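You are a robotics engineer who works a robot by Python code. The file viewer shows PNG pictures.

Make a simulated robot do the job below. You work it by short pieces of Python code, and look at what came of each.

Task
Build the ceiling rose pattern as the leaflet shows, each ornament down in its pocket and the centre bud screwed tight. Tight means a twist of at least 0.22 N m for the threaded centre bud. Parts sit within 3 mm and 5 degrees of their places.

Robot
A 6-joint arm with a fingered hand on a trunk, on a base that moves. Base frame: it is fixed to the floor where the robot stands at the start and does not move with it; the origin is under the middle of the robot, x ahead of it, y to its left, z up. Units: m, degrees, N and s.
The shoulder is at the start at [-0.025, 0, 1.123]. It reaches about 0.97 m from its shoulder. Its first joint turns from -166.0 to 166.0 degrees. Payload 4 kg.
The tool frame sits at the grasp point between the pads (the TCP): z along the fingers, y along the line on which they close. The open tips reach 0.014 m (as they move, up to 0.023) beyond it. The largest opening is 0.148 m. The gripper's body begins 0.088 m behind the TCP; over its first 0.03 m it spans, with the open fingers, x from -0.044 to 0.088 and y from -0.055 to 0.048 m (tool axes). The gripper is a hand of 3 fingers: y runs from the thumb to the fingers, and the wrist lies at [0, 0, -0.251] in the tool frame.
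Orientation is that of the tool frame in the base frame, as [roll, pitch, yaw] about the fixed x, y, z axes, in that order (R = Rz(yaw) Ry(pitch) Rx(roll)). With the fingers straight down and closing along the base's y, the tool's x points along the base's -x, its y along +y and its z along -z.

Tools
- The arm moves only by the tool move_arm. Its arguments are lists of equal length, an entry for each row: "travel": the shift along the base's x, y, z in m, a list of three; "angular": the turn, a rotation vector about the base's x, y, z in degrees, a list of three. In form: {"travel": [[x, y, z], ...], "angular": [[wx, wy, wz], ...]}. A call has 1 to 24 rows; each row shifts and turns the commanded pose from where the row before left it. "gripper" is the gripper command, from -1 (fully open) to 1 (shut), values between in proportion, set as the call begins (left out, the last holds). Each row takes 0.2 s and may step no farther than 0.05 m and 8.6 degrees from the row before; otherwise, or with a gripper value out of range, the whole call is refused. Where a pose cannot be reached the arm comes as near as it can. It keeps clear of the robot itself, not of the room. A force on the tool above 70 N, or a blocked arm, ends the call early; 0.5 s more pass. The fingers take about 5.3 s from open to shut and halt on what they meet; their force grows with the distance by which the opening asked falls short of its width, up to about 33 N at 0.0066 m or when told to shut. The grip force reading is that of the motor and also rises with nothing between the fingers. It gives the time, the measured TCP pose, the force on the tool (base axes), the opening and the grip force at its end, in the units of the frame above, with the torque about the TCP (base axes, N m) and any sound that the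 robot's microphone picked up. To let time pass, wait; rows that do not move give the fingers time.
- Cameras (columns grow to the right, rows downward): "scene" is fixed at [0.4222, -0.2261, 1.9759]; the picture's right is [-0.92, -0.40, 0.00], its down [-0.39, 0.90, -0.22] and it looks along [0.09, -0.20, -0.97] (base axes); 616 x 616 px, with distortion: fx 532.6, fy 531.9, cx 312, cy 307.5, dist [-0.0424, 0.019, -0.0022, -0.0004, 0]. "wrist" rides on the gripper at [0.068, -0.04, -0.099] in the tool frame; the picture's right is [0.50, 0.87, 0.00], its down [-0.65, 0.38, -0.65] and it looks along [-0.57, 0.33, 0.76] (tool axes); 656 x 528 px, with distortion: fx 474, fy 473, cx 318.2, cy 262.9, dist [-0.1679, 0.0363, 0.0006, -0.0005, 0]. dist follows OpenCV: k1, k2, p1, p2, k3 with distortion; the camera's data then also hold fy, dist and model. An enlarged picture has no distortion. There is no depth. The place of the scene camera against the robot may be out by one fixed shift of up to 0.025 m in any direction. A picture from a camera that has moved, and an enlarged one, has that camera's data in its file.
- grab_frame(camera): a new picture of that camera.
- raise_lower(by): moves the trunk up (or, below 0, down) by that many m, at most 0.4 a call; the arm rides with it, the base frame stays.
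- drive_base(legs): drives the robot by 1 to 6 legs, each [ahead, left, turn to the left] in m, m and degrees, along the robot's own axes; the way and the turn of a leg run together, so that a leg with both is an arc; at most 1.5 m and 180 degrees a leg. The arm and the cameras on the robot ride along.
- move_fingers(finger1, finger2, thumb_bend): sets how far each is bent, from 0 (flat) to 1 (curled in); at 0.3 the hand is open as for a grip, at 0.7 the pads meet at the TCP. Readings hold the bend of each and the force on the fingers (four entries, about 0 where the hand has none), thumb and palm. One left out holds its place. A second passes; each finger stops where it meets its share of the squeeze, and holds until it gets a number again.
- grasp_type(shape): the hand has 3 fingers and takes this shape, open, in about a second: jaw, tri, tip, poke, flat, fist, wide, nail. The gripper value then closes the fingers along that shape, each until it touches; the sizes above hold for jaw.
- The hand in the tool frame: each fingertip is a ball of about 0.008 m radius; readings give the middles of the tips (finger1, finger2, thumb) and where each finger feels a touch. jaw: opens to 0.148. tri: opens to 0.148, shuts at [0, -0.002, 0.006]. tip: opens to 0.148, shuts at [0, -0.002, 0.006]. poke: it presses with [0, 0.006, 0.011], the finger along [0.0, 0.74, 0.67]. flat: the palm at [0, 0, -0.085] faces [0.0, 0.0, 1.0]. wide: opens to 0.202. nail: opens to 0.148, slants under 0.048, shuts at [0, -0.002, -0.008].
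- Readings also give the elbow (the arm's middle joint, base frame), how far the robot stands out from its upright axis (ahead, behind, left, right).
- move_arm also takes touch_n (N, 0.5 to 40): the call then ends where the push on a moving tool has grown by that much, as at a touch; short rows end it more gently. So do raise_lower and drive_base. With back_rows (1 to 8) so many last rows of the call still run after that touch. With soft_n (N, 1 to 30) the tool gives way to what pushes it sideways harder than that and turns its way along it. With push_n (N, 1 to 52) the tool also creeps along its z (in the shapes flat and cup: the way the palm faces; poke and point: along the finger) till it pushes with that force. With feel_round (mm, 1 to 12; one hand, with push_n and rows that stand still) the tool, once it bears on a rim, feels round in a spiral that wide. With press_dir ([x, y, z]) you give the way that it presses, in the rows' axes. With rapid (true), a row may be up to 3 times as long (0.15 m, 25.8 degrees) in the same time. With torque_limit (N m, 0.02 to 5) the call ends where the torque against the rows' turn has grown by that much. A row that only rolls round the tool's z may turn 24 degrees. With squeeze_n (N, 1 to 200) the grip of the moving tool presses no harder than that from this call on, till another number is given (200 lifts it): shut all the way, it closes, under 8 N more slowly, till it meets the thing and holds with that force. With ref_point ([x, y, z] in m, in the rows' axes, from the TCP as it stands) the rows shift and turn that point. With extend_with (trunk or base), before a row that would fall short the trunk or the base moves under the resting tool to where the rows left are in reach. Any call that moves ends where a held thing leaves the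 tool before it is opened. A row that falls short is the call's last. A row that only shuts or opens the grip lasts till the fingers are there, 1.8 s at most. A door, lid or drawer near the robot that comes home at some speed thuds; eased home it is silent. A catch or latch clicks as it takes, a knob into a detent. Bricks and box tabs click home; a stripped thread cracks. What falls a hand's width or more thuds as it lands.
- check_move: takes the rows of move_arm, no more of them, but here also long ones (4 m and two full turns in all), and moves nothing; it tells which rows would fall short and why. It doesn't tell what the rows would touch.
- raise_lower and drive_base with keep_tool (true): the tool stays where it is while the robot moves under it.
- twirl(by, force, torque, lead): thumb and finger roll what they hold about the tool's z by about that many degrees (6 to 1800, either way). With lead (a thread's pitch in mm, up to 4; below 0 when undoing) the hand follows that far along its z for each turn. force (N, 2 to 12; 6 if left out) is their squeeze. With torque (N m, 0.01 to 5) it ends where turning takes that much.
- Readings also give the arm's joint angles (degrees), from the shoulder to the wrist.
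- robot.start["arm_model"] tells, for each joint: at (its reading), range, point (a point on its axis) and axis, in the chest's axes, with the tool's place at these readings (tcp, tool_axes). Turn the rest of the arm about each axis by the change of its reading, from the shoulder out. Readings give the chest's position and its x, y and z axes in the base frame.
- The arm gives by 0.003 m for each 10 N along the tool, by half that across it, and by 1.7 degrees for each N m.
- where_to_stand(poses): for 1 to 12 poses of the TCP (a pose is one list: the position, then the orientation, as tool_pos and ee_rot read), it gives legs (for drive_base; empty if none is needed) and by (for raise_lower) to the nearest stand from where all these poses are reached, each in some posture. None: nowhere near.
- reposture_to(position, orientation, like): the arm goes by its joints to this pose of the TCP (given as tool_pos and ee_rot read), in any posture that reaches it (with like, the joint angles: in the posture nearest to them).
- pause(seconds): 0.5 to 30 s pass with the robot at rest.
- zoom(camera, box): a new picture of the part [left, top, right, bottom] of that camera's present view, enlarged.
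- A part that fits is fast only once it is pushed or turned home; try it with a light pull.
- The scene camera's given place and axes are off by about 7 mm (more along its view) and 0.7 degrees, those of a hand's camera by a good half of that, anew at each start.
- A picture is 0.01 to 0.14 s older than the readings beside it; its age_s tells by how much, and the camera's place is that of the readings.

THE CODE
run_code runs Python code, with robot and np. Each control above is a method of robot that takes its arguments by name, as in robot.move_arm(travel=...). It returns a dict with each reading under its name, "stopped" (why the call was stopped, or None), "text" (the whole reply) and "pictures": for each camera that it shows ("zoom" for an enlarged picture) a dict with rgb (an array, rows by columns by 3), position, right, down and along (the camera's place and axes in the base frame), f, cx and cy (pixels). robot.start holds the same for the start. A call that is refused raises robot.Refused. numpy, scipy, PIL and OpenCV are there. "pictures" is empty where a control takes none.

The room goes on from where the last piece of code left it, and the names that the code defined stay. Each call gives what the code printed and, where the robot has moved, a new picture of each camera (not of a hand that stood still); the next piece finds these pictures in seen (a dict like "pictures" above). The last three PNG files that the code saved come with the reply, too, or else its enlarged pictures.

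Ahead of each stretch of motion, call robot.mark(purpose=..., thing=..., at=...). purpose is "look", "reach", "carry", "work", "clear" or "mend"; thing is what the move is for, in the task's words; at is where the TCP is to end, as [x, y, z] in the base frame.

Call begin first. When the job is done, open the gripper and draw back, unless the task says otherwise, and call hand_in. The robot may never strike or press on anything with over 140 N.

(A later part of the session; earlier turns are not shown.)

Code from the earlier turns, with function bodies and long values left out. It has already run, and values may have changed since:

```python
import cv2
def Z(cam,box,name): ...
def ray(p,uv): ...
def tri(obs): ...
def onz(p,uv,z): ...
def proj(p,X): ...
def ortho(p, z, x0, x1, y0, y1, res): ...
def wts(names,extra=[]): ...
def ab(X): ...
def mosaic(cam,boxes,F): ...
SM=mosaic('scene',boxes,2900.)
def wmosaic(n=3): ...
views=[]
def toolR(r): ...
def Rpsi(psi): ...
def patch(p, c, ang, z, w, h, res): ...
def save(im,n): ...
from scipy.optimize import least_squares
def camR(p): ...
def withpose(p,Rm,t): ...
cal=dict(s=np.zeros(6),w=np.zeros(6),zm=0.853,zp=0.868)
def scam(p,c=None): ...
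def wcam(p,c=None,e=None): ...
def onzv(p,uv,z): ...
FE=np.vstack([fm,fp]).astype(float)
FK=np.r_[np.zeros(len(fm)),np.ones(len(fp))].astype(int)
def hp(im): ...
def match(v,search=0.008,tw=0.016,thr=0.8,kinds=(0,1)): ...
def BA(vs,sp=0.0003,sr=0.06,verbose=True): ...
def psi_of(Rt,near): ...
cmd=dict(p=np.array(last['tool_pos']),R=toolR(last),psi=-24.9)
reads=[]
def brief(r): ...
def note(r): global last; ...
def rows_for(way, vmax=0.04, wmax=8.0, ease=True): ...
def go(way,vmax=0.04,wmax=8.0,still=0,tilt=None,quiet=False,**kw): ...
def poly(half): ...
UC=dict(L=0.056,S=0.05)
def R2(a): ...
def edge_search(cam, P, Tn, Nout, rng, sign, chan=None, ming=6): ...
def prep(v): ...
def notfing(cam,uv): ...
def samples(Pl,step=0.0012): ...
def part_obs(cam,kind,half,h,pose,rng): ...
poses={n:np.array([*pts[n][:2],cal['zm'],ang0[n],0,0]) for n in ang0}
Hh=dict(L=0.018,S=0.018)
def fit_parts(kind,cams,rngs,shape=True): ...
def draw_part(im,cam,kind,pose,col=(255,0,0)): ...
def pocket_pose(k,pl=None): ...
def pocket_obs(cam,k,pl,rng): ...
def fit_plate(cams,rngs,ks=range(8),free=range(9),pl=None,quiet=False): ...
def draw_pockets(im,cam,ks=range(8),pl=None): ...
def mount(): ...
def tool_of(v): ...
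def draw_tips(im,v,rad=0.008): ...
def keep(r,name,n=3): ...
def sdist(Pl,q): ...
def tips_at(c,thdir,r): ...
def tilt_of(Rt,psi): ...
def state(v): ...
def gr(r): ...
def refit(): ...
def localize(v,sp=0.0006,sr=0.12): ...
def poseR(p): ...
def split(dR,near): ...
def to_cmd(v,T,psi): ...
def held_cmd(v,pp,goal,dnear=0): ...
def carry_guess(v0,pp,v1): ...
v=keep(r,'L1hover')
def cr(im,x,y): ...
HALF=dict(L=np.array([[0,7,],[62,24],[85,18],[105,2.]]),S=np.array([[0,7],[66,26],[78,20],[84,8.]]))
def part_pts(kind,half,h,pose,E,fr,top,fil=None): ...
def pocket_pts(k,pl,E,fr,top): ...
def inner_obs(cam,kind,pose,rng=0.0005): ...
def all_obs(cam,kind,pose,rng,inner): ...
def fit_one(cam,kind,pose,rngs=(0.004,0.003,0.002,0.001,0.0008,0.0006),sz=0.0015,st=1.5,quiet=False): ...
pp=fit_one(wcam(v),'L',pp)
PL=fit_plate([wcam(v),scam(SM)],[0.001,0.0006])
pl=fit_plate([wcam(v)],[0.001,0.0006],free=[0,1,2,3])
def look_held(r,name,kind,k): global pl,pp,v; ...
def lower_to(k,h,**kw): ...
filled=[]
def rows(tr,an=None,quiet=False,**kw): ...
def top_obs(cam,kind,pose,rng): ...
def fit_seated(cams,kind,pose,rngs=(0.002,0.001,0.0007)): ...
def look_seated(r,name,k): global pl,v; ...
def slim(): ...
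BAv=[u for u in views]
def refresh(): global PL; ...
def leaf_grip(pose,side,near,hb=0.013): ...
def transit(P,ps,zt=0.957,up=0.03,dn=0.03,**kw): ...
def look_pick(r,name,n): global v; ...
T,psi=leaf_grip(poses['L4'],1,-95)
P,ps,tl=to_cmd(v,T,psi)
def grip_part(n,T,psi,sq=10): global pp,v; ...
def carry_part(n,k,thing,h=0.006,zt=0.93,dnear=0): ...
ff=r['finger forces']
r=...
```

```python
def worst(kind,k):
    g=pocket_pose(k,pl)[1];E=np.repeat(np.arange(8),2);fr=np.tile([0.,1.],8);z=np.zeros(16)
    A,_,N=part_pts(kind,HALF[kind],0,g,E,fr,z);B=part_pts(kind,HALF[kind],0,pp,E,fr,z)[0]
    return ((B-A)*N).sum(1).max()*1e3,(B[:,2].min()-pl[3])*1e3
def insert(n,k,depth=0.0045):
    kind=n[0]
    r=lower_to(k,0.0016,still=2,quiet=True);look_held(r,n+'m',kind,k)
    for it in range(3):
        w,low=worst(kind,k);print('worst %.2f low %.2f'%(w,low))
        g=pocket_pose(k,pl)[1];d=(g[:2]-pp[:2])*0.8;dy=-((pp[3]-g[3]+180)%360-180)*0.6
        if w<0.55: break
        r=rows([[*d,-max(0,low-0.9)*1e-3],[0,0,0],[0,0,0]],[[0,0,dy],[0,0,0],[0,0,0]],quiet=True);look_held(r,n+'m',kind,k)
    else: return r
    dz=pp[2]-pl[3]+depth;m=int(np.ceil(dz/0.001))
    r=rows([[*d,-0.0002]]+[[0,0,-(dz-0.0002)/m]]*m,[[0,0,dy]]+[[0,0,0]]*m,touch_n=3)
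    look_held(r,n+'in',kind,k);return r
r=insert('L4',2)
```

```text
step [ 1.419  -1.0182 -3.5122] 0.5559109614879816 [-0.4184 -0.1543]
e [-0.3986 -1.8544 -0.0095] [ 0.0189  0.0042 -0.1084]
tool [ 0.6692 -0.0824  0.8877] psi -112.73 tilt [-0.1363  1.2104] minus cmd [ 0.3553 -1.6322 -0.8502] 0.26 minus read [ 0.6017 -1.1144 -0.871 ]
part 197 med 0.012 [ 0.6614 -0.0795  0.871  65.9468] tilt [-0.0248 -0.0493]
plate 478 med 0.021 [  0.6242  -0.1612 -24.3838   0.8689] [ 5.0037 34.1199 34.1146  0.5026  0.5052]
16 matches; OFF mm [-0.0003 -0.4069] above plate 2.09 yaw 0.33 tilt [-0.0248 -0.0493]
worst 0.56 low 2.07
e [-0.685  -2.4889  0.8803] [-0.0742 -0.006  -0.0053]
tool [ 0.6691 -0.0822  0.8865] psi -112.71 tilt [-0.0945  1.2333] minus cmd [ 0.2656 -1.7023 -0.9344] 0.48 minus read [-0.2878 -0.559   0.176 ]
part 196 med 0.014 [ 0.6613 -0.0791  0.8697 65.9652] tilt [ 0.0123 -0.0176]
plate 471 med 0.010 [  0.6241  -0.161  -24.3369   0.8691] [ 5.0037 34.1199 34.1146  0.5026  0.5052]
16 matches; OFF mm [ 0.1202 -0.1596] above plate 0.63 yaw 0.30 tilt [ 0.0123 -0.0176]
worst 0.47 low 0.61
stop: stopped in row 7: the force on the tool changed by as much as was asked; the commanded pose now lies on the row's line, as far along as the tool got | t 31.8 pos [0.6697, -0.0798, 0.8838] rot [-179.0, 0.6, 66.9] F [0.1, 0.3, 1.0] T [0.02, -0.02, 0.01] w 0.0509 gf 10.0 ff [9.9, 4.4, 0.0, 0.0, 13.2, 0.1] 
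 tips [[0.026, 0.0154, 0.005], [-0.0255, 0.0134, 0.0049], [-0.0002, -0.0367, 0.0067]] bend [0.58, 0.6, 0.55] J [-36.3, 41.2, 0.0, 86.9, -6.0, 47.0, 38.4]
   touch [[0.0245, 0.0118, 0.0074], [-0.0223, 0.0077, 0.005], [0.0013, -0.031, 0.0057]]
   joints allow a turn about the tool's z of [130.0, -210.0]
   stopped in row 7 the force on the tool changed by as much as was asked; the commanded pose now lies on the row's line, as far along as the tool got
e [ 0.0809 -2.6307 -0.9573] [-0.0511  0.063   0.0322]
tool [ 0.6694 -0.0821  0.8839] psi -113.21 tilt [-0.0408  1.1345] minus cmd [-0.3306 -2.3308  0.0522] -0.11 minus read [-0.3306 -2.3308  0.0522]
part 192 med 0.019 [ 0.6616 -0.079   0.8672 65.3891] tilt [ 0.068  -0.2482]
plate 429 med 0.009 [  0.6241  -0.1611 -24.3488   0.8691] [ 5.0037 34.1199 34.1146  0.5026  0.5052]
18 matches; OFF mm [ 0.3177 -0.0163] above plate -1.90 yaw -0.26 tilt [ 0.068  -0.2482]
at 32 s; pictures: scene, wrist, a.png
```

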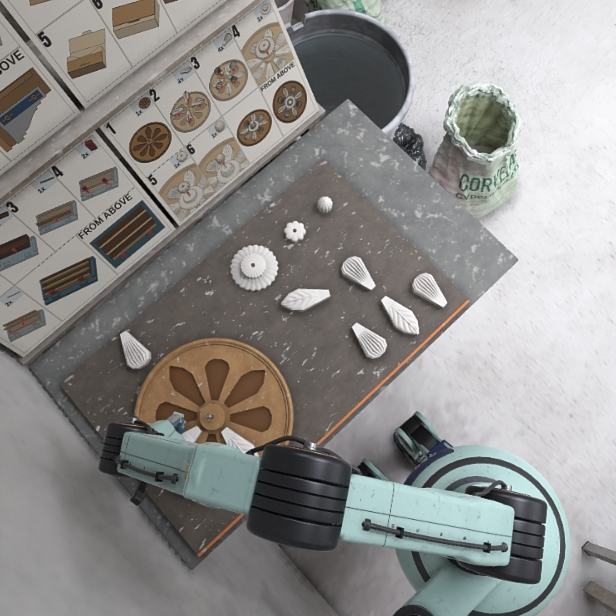

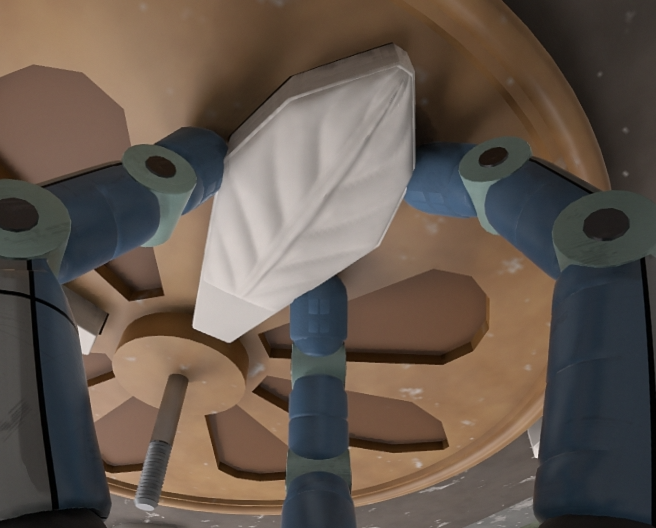

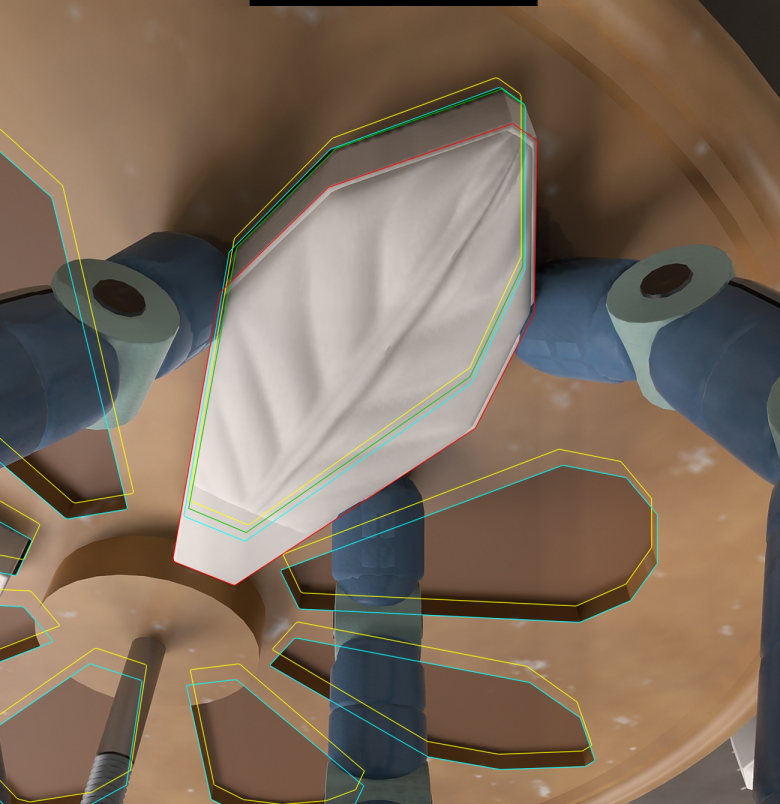

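```python
def release(n,k,thing,rr=0.042):
    robot.mark(purpose='clear',thing=thing,at=(cmd['p']+[0,0,0.05]).tolist())
    r=rows([[0,0,0],[0,0,0],[0,0,0.0005],[0,0,0.002]],gripper=gr(rr));look_seated(r,n+'rel',k);BAv.append(v)
    kind,g=pocket_pose(k);p=fit_seated([wcam(v)],kind,g)
    return abs(p[2]-g[2])<0.0012 and np.abs(np.degrees(p[4:])).max()<1.5
ok=release('L4',2,'leaf ornament 2')
BAv+= [u for u in views if u['name'] in('L4grip','L4hover')]
BA(BAv,sp=0.0006,sr=0.08);refresh()
if ok:
    T,psi=leaf_grip(poses['L3'],1,-145);P,ps,tl=to_cmd(v,T,psi);print(T,psi,P,ps,tl)
    robot.mark(purpose='reach',thing='leaf ornament 3',at=T.tolist())
    r=transit(P+[0,0,0.002],ps,zt=0.96,up=0.045,tilt=tl,still=1);look_pick(r,'L3lo','L3');print(T,psi)
```

```text
stop: None | t 33.9 pos [0.668, -0.0822, 0.8867] rot [-178.8, 0.6, 66.8] F [0.1, -0.7, -0.1] T [-0.01, 0.0, 0.04] w 0.0686 gf 0.1 ff [0.0, 0.1, 0.1, 0.1, 0.1, 0.0] 
 tips [[0.0373, 0.0212, 0.0058], [-0.0363, 0.0201, 0.0057], [-0.0003, -0.0416, 0.0059]] bend [0.51, 0.52, 0.51] J [-36.3, 40.9, 0.0, 86.9, -6.0, 47.3, 38.4]
   joints allow a turn about the tool's z of [130.0, -210.0]
e [-0.1464 -0.8211 -0.941 ] [-0.0864  0.0007 -0.0226]
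tool [ 0.669  -0.0826  0.8864] psi -113.22 tilt [-0.1158  1.2274] minus cmd [-0.7259 -2.8063  0.0623] -0.12 minus read [ 0.9741 -0.4063 -0.3377]
seated: n 198 med 0.018 off mm [-0.5173 -0.1863  0.2816] yaw 0.07 tilt [-0.078   0.2557]
seated: n 198 med 0.018 off mm [-0.5173 -0.1863  0.2816] yaw 0.07 tilt [-0.078   0.2557]
s [ -4.742   -2.2443 -13.2404] [ 0.5604 -0.7594 -0.2523] sd [0.6001 0.5286 3.0123]
w [-1.0871  1.5847 -0.1525] [-0.2466 -0.0492 -0.4225] sd [0.311  1.8441 2.1906] [0.0227 0.0315 0.0338]
z [0.8527 0.8697] [0.0028 0.0028]
start 201 med 0.049 [ 0.33 -0.37  0.46] [-0.03  -0.025 -0.03 ]
stand 174 med 0.063 [ 0.15 -0.14  0.34] [-0.071  0.009 -0.014]
L1hi 96 med 0.047 [0.32 0.32 0.87] [ 0.005 -0.005  0.108]
L1lo 39 med 0.041 [-0.85  0.17  0.57] [ 0.002 -0.002 -0.032]
L1grip 36 med 0.041 [ 0.36  0.66 -0.26] [0.056 0.004 0.092]
L1hover 25 med 0.040 [-0.12  0.89  0.79] [ 0.087  0.042 -0.1  ]
L1mouth 24 med 0.040 [0.01 0.36 0.71] [0.056 0.007 0.015]
L1mouth2 26 med 0.048 [ 0.1  -0.48 -0.74] [ 0.005 -0.062  0.026]
L1in 27 med 0.045 [-0.49 -0.65 -0.62] [ 0.045 -0.012  0.007]
L1rel 28 med 0.048 [ 0.41 -0.31 -0.41] [-0.035  0.056 -0.072]
L4lo 48 med 0.051 [-0.72 -0.91 -0.48] [-0.007  0.04   0.014]
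L4rel 19 med 0.059 [ 0.55  0.39 -0.72] [-0.054 -0.012 -0.004]
L4grip 31 med 0.050 [-0.39  0.19 -0.52] [0.026 0.036 0.091]
L4hover 20 med 0.068 [ 0.35 -0.13  0.06] [-0.036  0.071 -0.085]
plate 675 med 0.027 [  0.6251  -0.161  -24.3128   0.8698] [ 5.0037 34.1199 34.1146  0.5026  0.5052]
[ 0.5562 -0.4648  0.8717] -146.90478106740198 [ 0.5562 -0.4632  0.8714] -146.80225882864943 [-0.6043 -1.0574 -0.    ]
stop: None | t 38.1 pos [0.5562, -0.4629, 0.8742] rot [179.9, -0.1, 33.4] F [-0.1, -0.2, 0.0] T [-0.02, 0.03, 0.0] w 0.0683 gf 0.0 ff [0.0, 0.0, 0.1, 0.0, 0.0, 0.0] 
 tips [[0.0373, 0.0212, 0.0058], [-0.0363, 0.0201, 0.0057], [-0.0003, -0.0416, 0.0059]] bend [0.51, 0.52, 0.51] J [6.7, 34.8, 0.0, 99.6, 1.6, 37.9, 23.8]
   joints allow a turn about the tool's z of [150.0, -190.0]
e [-2.0997 -0.0518  0.5728] [0.1088 0.0332 0.0625]
53
tool [ 0.5561 -0.4644  0.8741] psi -146.74 tilt [ 0.0307 -0.1018] minus cmd [-0.1452 -1.2627  0.6515] 0.06 minus read [-0.1367 -1.5473 -0.1465]
[ 0.5562 -0.4648  0.8717] -146.90478106740198
at 38 s; pictures: scene, wrist, a.png
```

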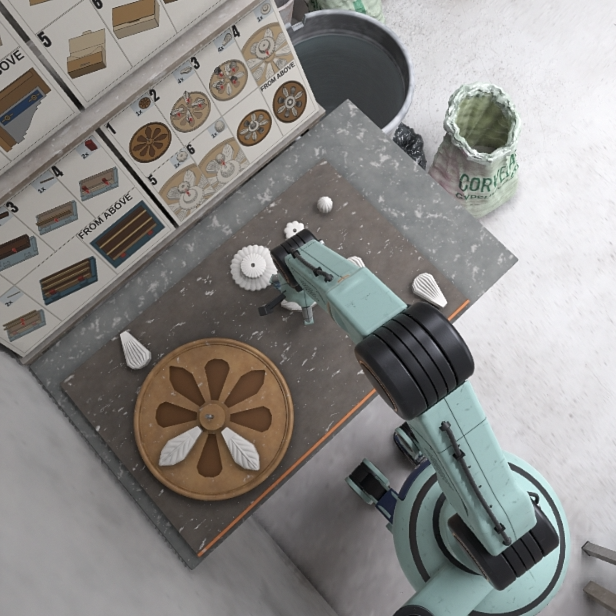

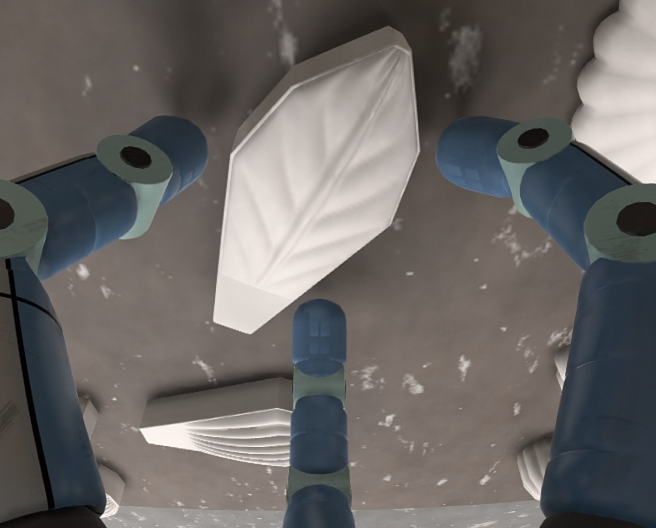

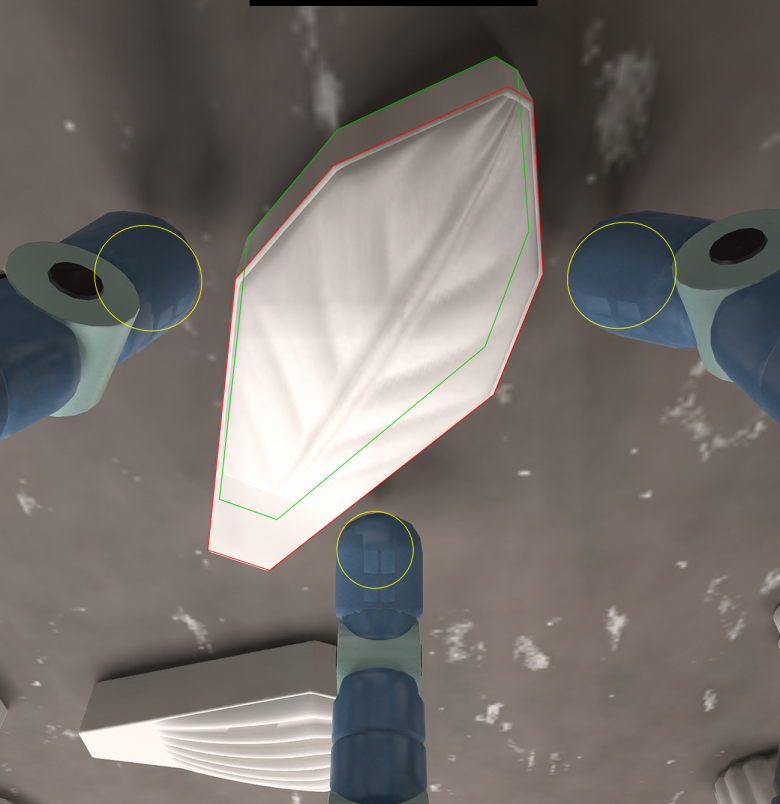

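```python
V={u['name']:u for u in views}
def hb_of(u): return tool_of(u)[0][2]-0.006-cal['zm']
print(hb_of(V['L1grip']),hb_of(V['L4grip']))
HB=hb_of(V['L1grip'])+0.0008
T,psi=leaf_grip(poses['L3'],1,-145,HB)
r=grip_part('L3',T,psi);print(hb_of(v))
ff=r['finger forces']
if min(ff[0],ff[1],ff[4])>2: r=carry_part('L3',0,'leaf ornament 3',zt=0.925)
```

```text
0.0112019613569867 0.010775879070766381
stop: None | t 39.6 pos [0.5566, -0.464, 0.87] rot [179.9, -0.1, 33.4] F [-0.1, -0.7, -0.2] T [-0.02, 0.0, 0.01] w 0.0496 gf 10.5 ff [7.6, 4.5, 0.0, 0.0, 10.5, 0.0] 
 tips [[0.0255, 0.0182, 0.0055], [-0.022, 0.015, 0.005], [0.0001, -0.0336, 0.0062]] bend [0.57, 0.6, 0.56] J [6.7, 35.1, 0.0, 99.7, 1.7, 37.4, 23.7]
   mean force [0.04, 0.06, 0.16]
   touch [[0.0249, 0.0124, 0.0054], [-0.0225, 0.0096, 0.005], [0.0007, -0.0293, 0.0054]]
   joints allow a turn about the tool's z of [140.0, -190.0]
e [-0.8652  0.0299  0.0955] [-0.0098  0.0451 -0.0621]
tool [ 0.5557 -0.4645  0.8704] psi -146.71 tilt [ 0.0128 -0.1278] minus cmd [-0.6672 -0.9355  0.378 ] 0.25 minus read [-0.9439 -0.4571  0.4124]
part 197 med 0.010 [ 0.5525 -0.4593  0.8531 32.5363] tilt [-0.1565 -0.0591]
moved [-1.7568 -0.5316  0.3781] -3.5589434253711048
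0.011728396052481882
[ 0.7053 -0.2026  0.8927] -203.81222362859808 [ 0.1351 -0.0987  0.    ]
stop: None | t 42.9 pos [0.7039, -0.2027, 0.8918] rot [-179.7, 0.0, -23.8] F [-0.3, 0.2, -0.8] T [0.02, 0.0, 0.0] w 0.0502 gf 9.4 ff [9.4, 4.1, 0.1, 0.1, 13.4, 0.0] 
 tips [[0.0264, 0.0163, 0.005], [-0.0239, 0.0128, 0.0053], [0.0003, -0.0359, 0.0053]] bend [0.58, 0.6, 0.55] J [-23.9, 41.9, 0.0, 81.8, -3.8, 49.1, 114.9]
   mean force [-0.16, 0.31, -1.2]
   touch [[0.0245, 0.0101, 0.006], [-0.0229, 0.0085, 0.0056], [0.001, -0.0306, 0.0056]]
   joints allow a turn about the tool's z of [50.0, -280.0]
e [-0.5014 -1.042   1.4912] [ 0.125  -0.1261  0.042 ]
tool [ 0.705  -0.2031  0.8932] psi -203.78 tilt [ 0.3968 -0.3128] minus cmd [-0.3182 -0.4974  0.4217] 0.03 minus read [ 1.06   -0.4329  1.3606]
part 197 med 0.016 [  0.7084  -0.1959   0.8758 -24.3697] tilt [ 0.2213 -0.4127]
plate 363 med 0.040 [  0.6248  -0.1609 -24.2173   0.8702] [ 5.0037 34.1199 34.1146  0.5026  0.5052]
21 matches; OFF mm [1.3834 1.8877] above plate 5.60 yaw -0.15 tilt [ 0.2213 -0.4127]
at 43 s; pictures: scene, wrist, a.png
```

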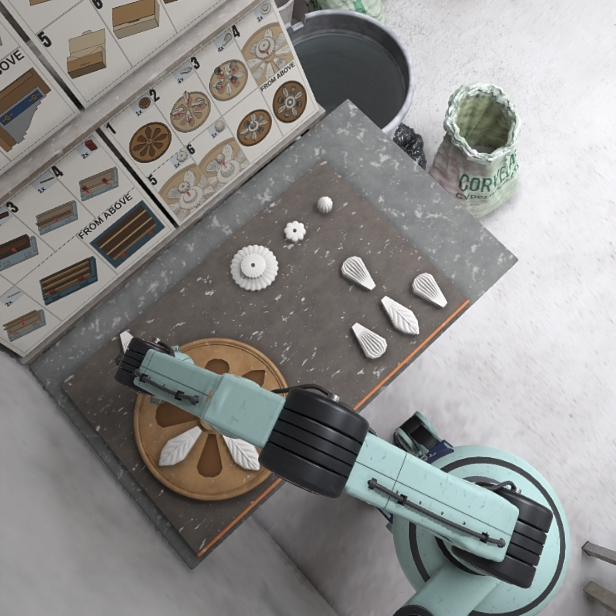

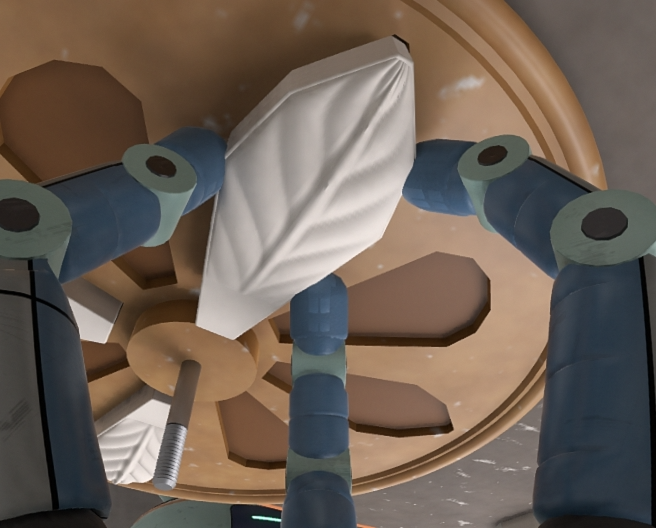

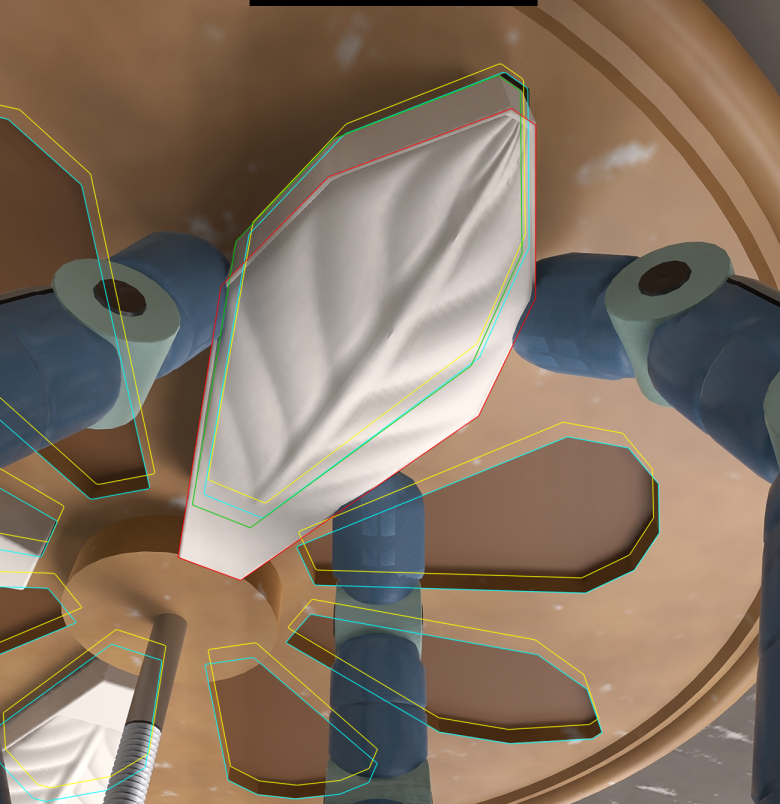

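```python
def pocket_obs(cam,k,pl,rng):
    kind='LS'[k%2];E,fr=samples(poly(HALF[kind]));P,Tn,N=pocket_pts(k,pl,E,fr,np.ones(len(E)))
    d=cam['position']-P;d/=np.linalg.norm(d,axis=1,keepdims=True);c=(N*d).sum(1)
    if cam['f']>2000: top=(c>0).astype(float);sg=1
    else:
        m=c<-0.15;top=np.r_[np.ones(len(E)),np.zeros(m.sum())];E=np.r_[E,E[m]];fr=np.r_[fr,fr[m]];c=np.r_[c,c[m]];sg=0
    P,Tn,N=pocket_pts(k,pl,E,fr,top)
    uv,n,ok,ppm=edge_search(cam,P,Tn,N,rng,sg,'r',ming=3)
    H,Wd=cam['g'].shape
    def px(q): return cam['rgb'][q[:,1].astype(int).clip(0,H-1),q[:,0].astype(int).clip(0,Wd-1)].astype(float)
    for s in(-5,5):
        a=px(uv+s*n);ok&=a[:,2]<0.75*a[:,0]
    ok&=notfing(cam,uv)&~((c<0)&(-c*pl[4]*ppm<4))
    return E[ok],fr[ok],top[ok],uv[ok],n[ok],ppm[ok]
print(PL[:4])
pl=fit_plate([wcam(v)],[0.001,0.0006],ks=[j for j in range(8) if j not in filled],free=[0,1,2,3])
def look_held(r,name,kind,k):
    global v,pp,pl
    v0=v;v=keep(r,name);n=match(v,0.005)
    if n>=6: localize(v,0.001,0.12)
    state(v)
    pp=fit_one(wcam(v),kind,carry_guess(v0,pp,v))
    pl=fit_plate([wcam(v)],[0.001,0.0006],ks=[j for j in range(8) if j not in filled],free=[0,1,2,3],quiet=True)
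    dd=(pocket_pose(k,pl)[1]-pocket_pose(k)[1]);print('pocket by edges minus by speckles',dd[:3]*1e3,'%.2f'%dd[3])
    pl=PL+(pl-PL)*(0.5 if len(filled)<5 else 0)
    g=pocket_pose(k,pl)[1]
    print(n,'matches; OFF mm',(pp[:2]-g[:2])*1e3,'above plate %.2f'%((pp[2]-pl[3])*1e3),'yaw %.2f'%((pp[3]-g[3]+180)%360-180),'tilt',np.degrees(pp[4:]))
    im=v['rgb'].copy();draw_pockets(im,wcam(v),ks=[j for j in range(8) if j not in filled],pl=pl);draw_part(im,wcam(v),kind,pp);save(cv2.resize(im[60:1400,350:1650],None,fx=.6,fy=.6,interpolation=cv2.INTER_AREA),'a.png')
r=insert('L3',0)
```

```text
[  0.6251  -0.161  -24.3128   0.8698]
plate 687 med 0.043 [  0.6248  -0.1608 -24.193    0.8701] [ 5.0037 34.1199 34.1146  0.5026  0.5052]
step [-1.238  -1.766  -4.0009] 0.1766248960304324 [-0.2226  0.412 ]
e [-0.3707 -0.8859  1.61  ] [ 0.1267 -0.1112  0.0057]
tool [ 0.7034 -0.2047  0.8891] psi -203.79 tilt [0.2264 0.1276] minus cmd [-0.6117 -0.2757  0.3224] -0.15 minus read [0.0285 0.2228 0.1604]
part 198 med 0.014 [  0.7068  -0.1975   0.8716 -24.3767] tilt [0.0696 0.0328]
pocket by edges minus by speckles [-0.3332  0.1856  0.2366] 0.08
20 matches; OFF mm [-0.2927  0.4859] above plate 1.65 yaw -0.11 tilt [0.0696 0.0328]
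worst 0.53 low 1.60
stop: stopped in row 7: the force on the tool changed by as much as was asked; the commanded pose now lies on the row's line, as far along as the tool got | t 45.5 pos [0.7034, -0.2059, 0.8834] rot [-179.9, 0.2, -23.8] F [0.4, -0.4, 0.9] T [0.04, -0.02, 0.0] w 0.0502 gf 10.0 ff [9.4, 4.2, 0.0, 0.1, 14.1, 0.1] 
 tips [[0.0264, 0.0163, 0.005], [-0.0239, 0.0128, 0.0053], [0.0003, -0.0359, 0.0053]] bend [0.58, 0.6, 0.55] J [-23.7, 42.8, 0.0, 81.6, -4.0, 48.7, 114.9]
   touch [[0.0248, 0.012, 0.0057], [-0.0228, 0.0075, 0.0054], [0.0012, -0.0311, 0.0065]]
   joints allow a turn about the tool's z of [50.0, -280.0]
   stopped in row 7 the force on the tool changed by as much as was asked; the commanded pose now lies on the row's line, as far along as the tool got
e [-1.6031 -0.6246  2.1784] [ 0.1196 -0.0645 -0.023 ]
tool [ 0.7039 -0.2056  0.8848] psi -203.81 tilt [0.3169 0.0854] minus cmd [0.451  0.3027 1.4313] -0.01 minus read [0.451  0.3027 1.4313]
part 171 med 0.021 [  0.7073  -0.1983   0.8672 -24.5322] tilt [0.0584 0.0917]
pocket by edges minus by speckles [-0.2643  0.229   0.2919] 0.07
12 matches; OFF mm [ 0.1519 -0.3122] above plate -2.70 yaw -0.26 tilt [0.0584 0.0917]
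at 46 s; pictures: scene, wrist, a.png
```

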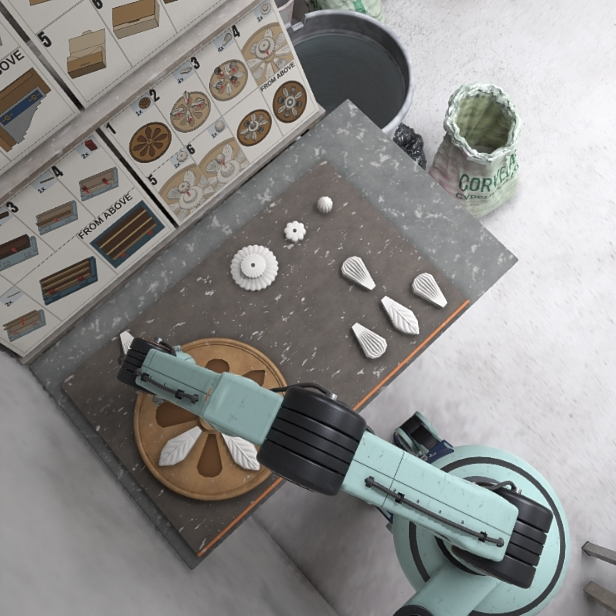

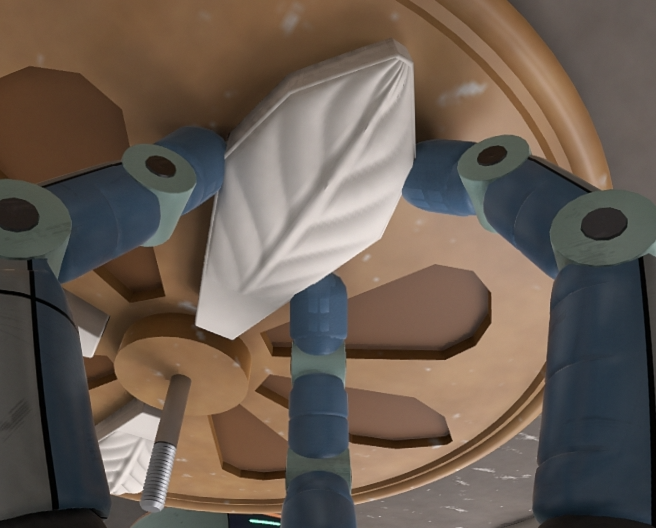

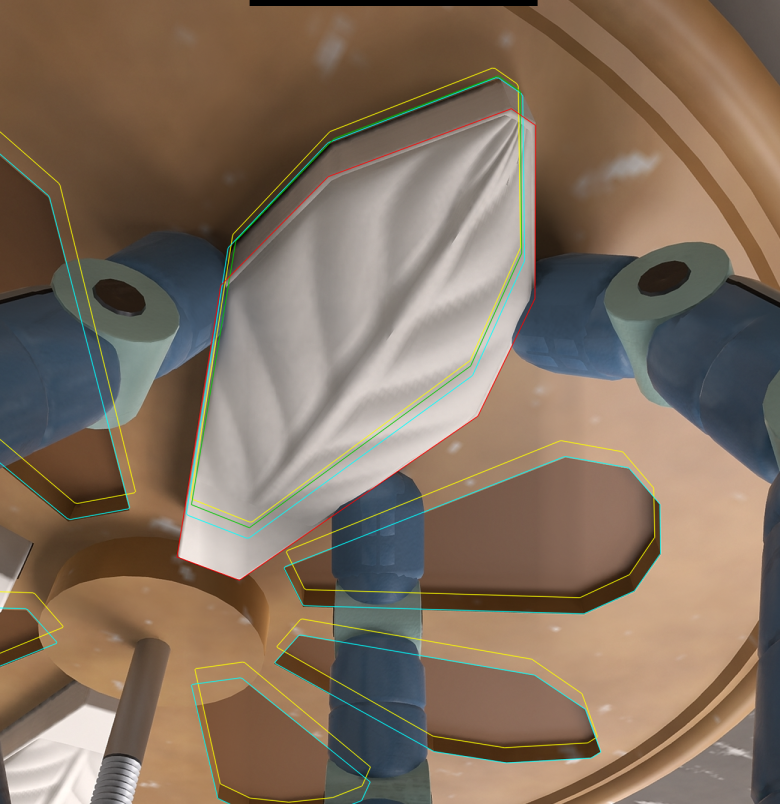

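```python
ok=release('L3',0,'leaf ornament 3')
BAv+= [u for u in views if u['name'] in('L3grip','L3hover')]
BA(BAv,sp=0.0007,sr=0.08);refresh();HB=hb_of(V['L1grip'])+0.0008
if ok:
    T,psi=leaf_grip(poses['L2'],-1,-200,HB);P,ps,tl=to_cmd(v,T,psi);print(T,psi,P,ps,tl)
    robot.mark(purpose='reach',thing='leaf ornament 4',at=T.tolist())
    r=transit(P+[0,0,0.002],ps,zt=0.95,up=0.045,tilt=tl,still=1);look_pick(r,'L2lo','L2');print(T,psi)
    def plate_shot():
        return prep(mosaic('scene',[[x,y,x+104,y+104] for x in(116,206) for y in(320,410)],2900.))
    SP=plate_shot();fit_plate([scam(SP)],[0.002,0.001],ks=[j for j in range(8) if j not in filled],free=[0,1,2])
    save(patch(scam(SP),PL[:2],-114.3,0.88,0.34,0.34,0.0004),'b.png')
```

```text
stop: None | t 47.3 pos [0.7032, -0.2048, 0.887] rot [-179.9, 0.1, -23.7] F [0.6, 0.2, 1.0] T [0.03, 0.01, 0.03] w 0.0685 gf 0.1 ff [0.0, 0.0, 0.0, 0.0, 0.1, 0.1] 
 tips [[0.0362, 0.021, 0.0059], [-0.0359, 0.0202, 0.0059], [0.0006, -0.0425, 0.0065]] bend [0.52, 0.52, 0.52] J [-23.7, 42.6, 0.0, 81.6, -4.0, 49.1, 114.9]
   joints allow a turn about the tool's z of [50.0, -280.0]
e [ 0.3341 -1.3397  0.7103] [ 0.1786 -0.195   0.1062]
tool [ 0.7038 -0.2055  0.8876] psi -203.75 tilt [0.2696 0.1523] minus cmd [0.3987 0.38   1.6719] 0.05 minus read [ 0.5987 -0.72    0.5719]
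seated: n 198 med 0.015 off mm [0.1416 0.3667 0.8608] yaw -0.07 tilt [ 0.7401 -0.4569]
seated: n 198 med 0.015 off mm [0.1416 0.3667 0.8608] yaw -0.07 tilt [ 0.7401 -0.4569]
s [ -4.6044  -2.0645 -12.3668] [ 0.5562 -0.7613 -0.2187] sd [0.5532 0.4827 3.0236]
w [-1.0765  2.2058 -0.6571] [-0.2369 -0.0269 -0.4566] sd [0.232  1.8516 2.1903] [0.0201 0.0312 0.0339]
z [0.8534 0.8704] [0.0028 0.0029]
start 201 med 0.049 [ 0.46 -0.6   0.43] [-0.021 -0.03  -0.037]
stand 174 med 0.063 [ 0.34 -0.4   0.32] [-0.065  0.    -0.022]
L1hi 96 med 0.047 [0.59 0.28 0.82] [ 0.01  -0.013  0.101]
L1lo 39 med 0.038 [-0.58  0.14  0.52] [ 0.007 -0.008 -0.039]
L1grip 36 med 0.040 [ 0.63  0.62 -0.33] [ 0.06  -0.005  0.084]
L1hover 25 med 0.040 [-0.12  1.01  0.69] [ 0.091  0.035 -0.107]
L1mouth 24 med 0.043 [0.   0.46 0.61] [ 0.061 -0.001  0.009]
L1mouth2 26 med 0.048 [ 0.1  -0.39 -0.85] [ 0.01  -0.073  0.02 ]
L1in 27 med 0.045 [-0.5  -0.55 -0.73] [ 0.05  -0.023  0.001]
L1rel 28 med 0.048 [ 0.41 -0.21 -0.52] [-0.03   0.045 -0.077]
L4lo 48 med 0.051 [-0.56 -0.7  -0.55] [-0.014  0.03   0.009]
L4rel 19 med 0.055 [ 0.61  0.78 -0.84] [-0.065 -0.018 -0.01 ]
L4grip 31 med 0.053 [-0.23  0.4  -0.59] [0.019 0.026 0.085]
L4hover 20 med 0.068 [ 0.41  0.27 -0.09] [-0.058  0.058 -0.094]
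L3lo 53 med 0.048 [-1.74  0.23  0.49] [0.094 0.03  0.055]
L3rel 22 med 0.067 [ 0.75 -0.98 -0.04] [-0.002 -0.114  0.08 ]
L3grip 44 med 0.052 [-0.52  0.31  0.03] [-0.02   0.035 -0.062]
L3hover 21 med 0.079 [-0.06 -0.68  0.71] [-0.003  0.003  0.023]
plate 674 med 0.023 [  0.6253  -0.1607 -24.2788   0.8705] [ 5.0037 34.1199 34.1146  0.5026  0.5052]
[ 0.3485 -0.509   0.8707] -201.2595182043881 [ 0.3477 -0.5098  0.8698] -201.2793461766165 [-0.0782 -0.2373 -0.    ]
stop: None | t 52.0 pos [0.3475, -0.5102, 0.8722] rot [179.9, 0.1, -21.3] F [0.0, -0.4, -0.5] T [-0.03, -0.01, -0.02] w 0.0685 gf 0.2 ff [0.0, 0.0, 0.0, 0.0, 0.0, 0.0] 
 tips [[0.0362, 0.021, 0.0059], [-0.0362, 0.0214, 0.0061], [0.0006, -0.0425, 0.0065]] bend [0.52, 0.52, 0.51] J [28.6, 24.2, 0.0, 125.4, 8.9, 23.9, 49.7]
   joints allow a turn about the tool's z of [120.0, -220.0]
e [-0.488  -0.9199 -0.5896] [-0.0047 -0.015   0.094 ]
6
tool [ 0.3476 -0.51    0.8725] psi -201.21 tilt [0.0059 0.1484] minus cmd [-0.1283 -0.1747  0.6794] 0.07 minus read [0.0932 0.2326 0.2892]
[ 0.3485 -0.509   0.8707] -201.2595182043881
plate 422 med 0.028 [  0.6253  -0.1608 -24.275    0.8705] [ 5.0037 34.1199 34.1146  0.5026  0.5052]
at 52 s; pictures: scene, wrist, a.png, b.png
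```

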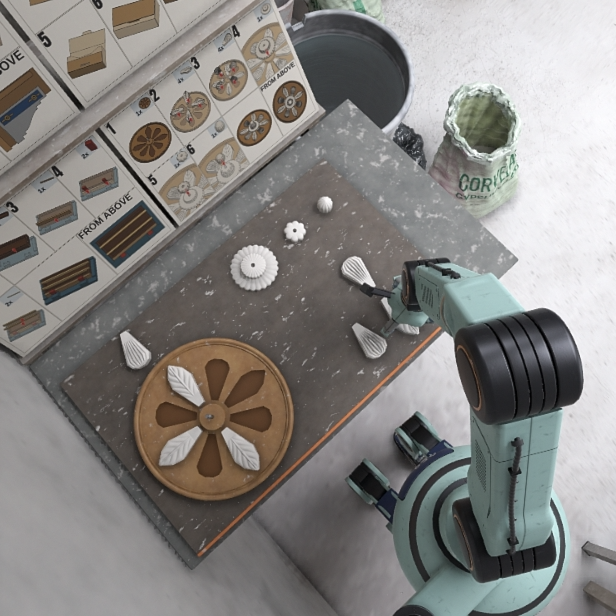

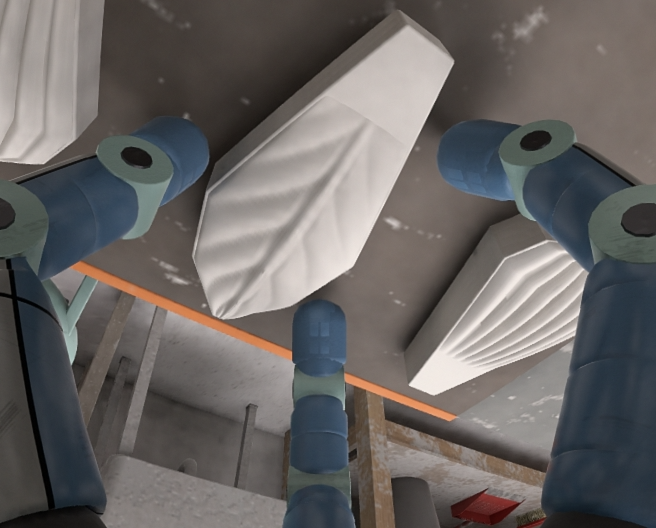

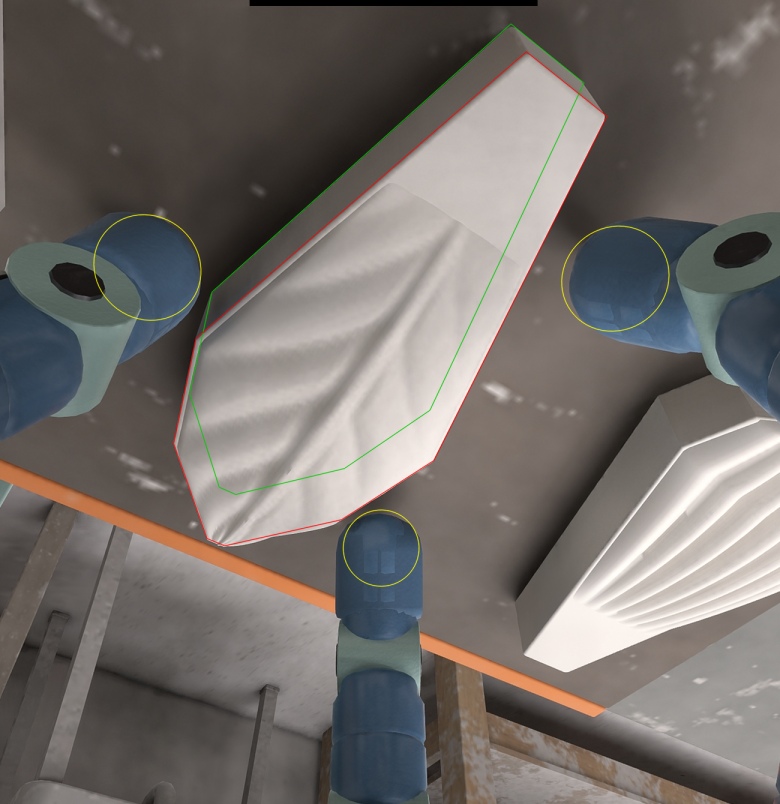

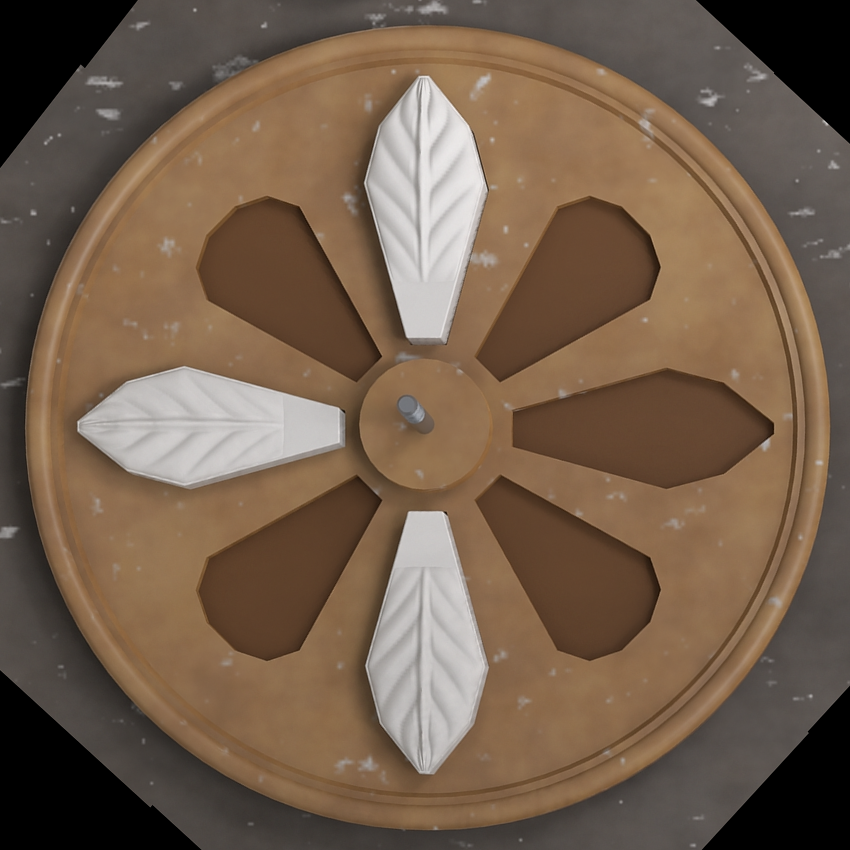

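```python
def localize2(v,ks,sp=0.001,sr=0.09):
    sc=scam(SM);i=v['m'][:,0].astype(int);z=np.where(FK[i]==0,cal['zm'],PL[3]);X=onzv(sc,FE[i],z)
    e=v.get('e',np.zeros(6))
    for rng in(0.001,0.0006):
        obs=[(k,pocket_obs(wcam(v,None,e),k,PL,rng)) for k in ks]
        obs=[(pocket_pts(k,PL,E,fr,top)[0],uv,n,ppm) for k,(E,fr,top,uv,n,ppm) in obs if len(E)]
        def f(e):
            c=wcam(v,None,e)
            d=(X-onzv(c,v['m'][:,1:],z))[:,:2]/0.0001;n=np.linalg.norm(d,axis=1,keepdims=True)+1e-9
            q=np.concatenate([[]]+[((proj(c,P)-uv)*nn).sum(1)/ppm/0.00005 for P,uv,nn,ppm in obs])
            return np.r_[np.sign(q)*np.sqrt(np.log1p(q*q))*0.4,(d/n*np.sqrt(2*np.log1p(n**2/2))).ravel(),e[:3]/sp,e[3:]/np.radians(sr)]
        o=least_squares(f,e,x_scale=0.001);e=o.x
    ne=sum(len(a[0]) for a in obs)
    v['e']=e;print('e2',e[:3]*1e3,np.degrees(e[3:]),'edges',ne,'med %.3f'%(np.median(np.abs(o.fun[:max(ne,1)]))/0.4*0.05),'speckle med %.3f'%(np.median(np.abs(o.fun[ne:-6]))*0.1))
_refresh=refresh
def refresh():
    _refresh();cal['zp']=PL[3]
cal['zp']=PL[3]
u=prep([u for u in views if u['name']=='L3rel'][0]);localize2(u,[1,3,5,6,7]);fit_seated([wcam(u)],*pocket_pose(0));fit_seated([wcam(u),scam(SP)],*pocket_pose(0))
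def look_held(r,name,kind,k):
    global v,pp,pl
    v0=v;v=keep(r,name);n=match(v,0.005);ks=[j for j in range(8) if j not in filled]
    if n>=4: localize(v,0.001,0.1)
    localize2(v,ks);state(v)
    pp=fit_one(wcam(v),kind,carry_guess(v0,pp,v));pl=PL.copy()
    g=pocket_pose(k,pl)[1]
    print(n,'matches; OFF mm',(pp[:2]-g[:2])*1e3,'above plate %.2f'%((pp[2]-pl[3])*1e3),'yaw %.2f'%((pp[3]-g[3]+180)%360-180),'tilt',np.degrees(pp[4:]))
    im=v['rgb'].copy();draw_pockets(im,wcam(v),ks=ks,pl=pl);draw_part(im,wcam(v),kind,pp);save(cv2.resize(im[60:1400,350:1650],None,fx=.6,fy=.6,interpolation=cv2.INTER_AREA),'a.png')
def grip_part(n,T,psi,sq=10):
    global v,pp
    P,ps,tl=to_cmd(v,T,psi)
    r=go([(P,ps)],gripper=1,squeeze_n=sq,still=4)
    v=keep(r,n+'grip')
    if match(v,0.005,thr=0.75)>=3: localize(v,0.001,0.1)
    state(v)
    pp=fit_one(wcam(v),n[0],poses[n]);print('moved',(pp[:3]-poses[n][:3])*1e3,pp[3]-poses[n][3],'hb',hb_of(v)-hb_of(V['L1grip']))
    im=v['rgb'].copy();draw_part(im,wcam(v),n[0],pp);save(cv2.resize(im[60:1400,350:1650],None,fx=.6,fy=.6,interpolation=cv2.INTER_AREA),'b.png')
    return r
r=grip_part('L2',T,psi)
ff=r['finger forces']
if min(ff[0],ff[1],ff[4])>2 and np.abs(np.degrees(pp[4:])).max()<3: r=carry_part('L2',6,'leaf ornament 4',zt=0.925,dnear=90)
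```

```text
e2 [ 0.8984 -1.0138  0.1462] [ 0.0281 -0.12    0.066 ] edges 682 med 0.016 speckle med 0.056
seated: n 198 med 0.015 off mm [0.377  0.2896 0.3697] yaw -0.10 tilt [ 0.5977 -0.3924]
seated: n 356 med 0.028 off mm [0.4649 0.2591 0.403 ] yaw -0.08 tilt [ 0.5606 -0.3125]
stop: None | t 53.4 pos [0.3496, -0.509, 0.8701] rot [179.9, 0.1, -21.3] F [0.6, -0.8, -0.7] T [0.01, -0.05, 0.03] w 0.0504 gf 9.9 ff [4.6, 6.9, 0.1, 0.0, 10.0, 0.0] 
 tips [[0.0236, 0.0155, 0.0041], [-0.026, 0.0184, 0.0041], [-0.0005, -0.0337, 0.0058]] bend [0.6, 0.57, 0.56] J [28.3, 24.4, 0.0, 125.5, 8.9, 23.5, 50.0]
   mean force [-0.17, 0.14, 0.19]
   touch [[0.0211, 0.0102, 0.0039], [-0.0242, 0.0128, 0.0048], [-0.0012, -0.0293, 0.0059]]
   joints allow a turn about the tool's z of [120.0, -220.0]
e [-0.8214 -1.6436  1.1696] [-0.0118  0.0289  0.0661]
tool [ 0.3492 -0.5084  0.8705] psi -201.19 tilt [-0.119   0.0308] minus cmd [0.5726 0.5206 0.433 ] 0.14 minus read [-0.3623  0.6454  0.3779]
part 199 med 0.023 [  0.3511  -0.5028   0.854  159.7386] tilt [-0.6368 -0.2675]
moved [ 1.934  -0.0174  0.6339] 3.9980994799184373 hb 0.000559827445370753
[ 0.5933 -0.2456  0.8925] -115.34778165964663 [-0.2222  0.654   0.    ]
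stop: None | t 57.1 pos [0.5931, -0.2457, 0.8939] rot [-179.6, 0.7, 65.1] F [0.8, 1.0, -0.9] T [0.02, -0.01, -0.01] w 0.0496 gf 9.6 ff [4.8, 8.8, 0.0, 0.1, 13.8, 0.1] 
 tips [[0.0233, 0.0128, 0.0048], [-0.0259, 0.0152, 0.0048], [0.0008, -0.0363, 0.0057]] bend [0.6, 0.58, 0.55] J [-19.1, 29.3, 0.0, 107.3, -5.1, 36.8, 23.0]
   mean force [-0.23, -0.55, -0.76]
   touch [[0.0207, 0.007, 0.005], [-0.0259, 0.0115, 0.0044], [-0.0014, -0.0308, 0.0058]]
   joints allow a turn about the tool's z of [150.0, -190.0]
e [-0.5704 -0.5097  0.152 ] [-0.048  -0.0104 -0.0581]
e2 [-0.6832 -0.5037  0.3697] [ 0.0253 -0.0276 -0.0254] edges 282 med 0.015 speckle med 0.044
tool [ 0.593  -0.2451  0.8943] psi -114.96 tilt [-0.4742  0.5954] minus cmd [-0.2598  0.469   1.8231] 0.38 minus read [-0.0801  0.5708  0.3797]
part 198 med 0.012 [  0.5855  -0.2418   0.8774 246.6806] tilt [-1.4176  0.0096]
61 matches; OFF mm [-2.771   1.0805] above plate 6.90 yaw 0.96 tilt [-1.4176  0.0096]
at 57 s; pictures: scene, wrist, b.png, a.png
```

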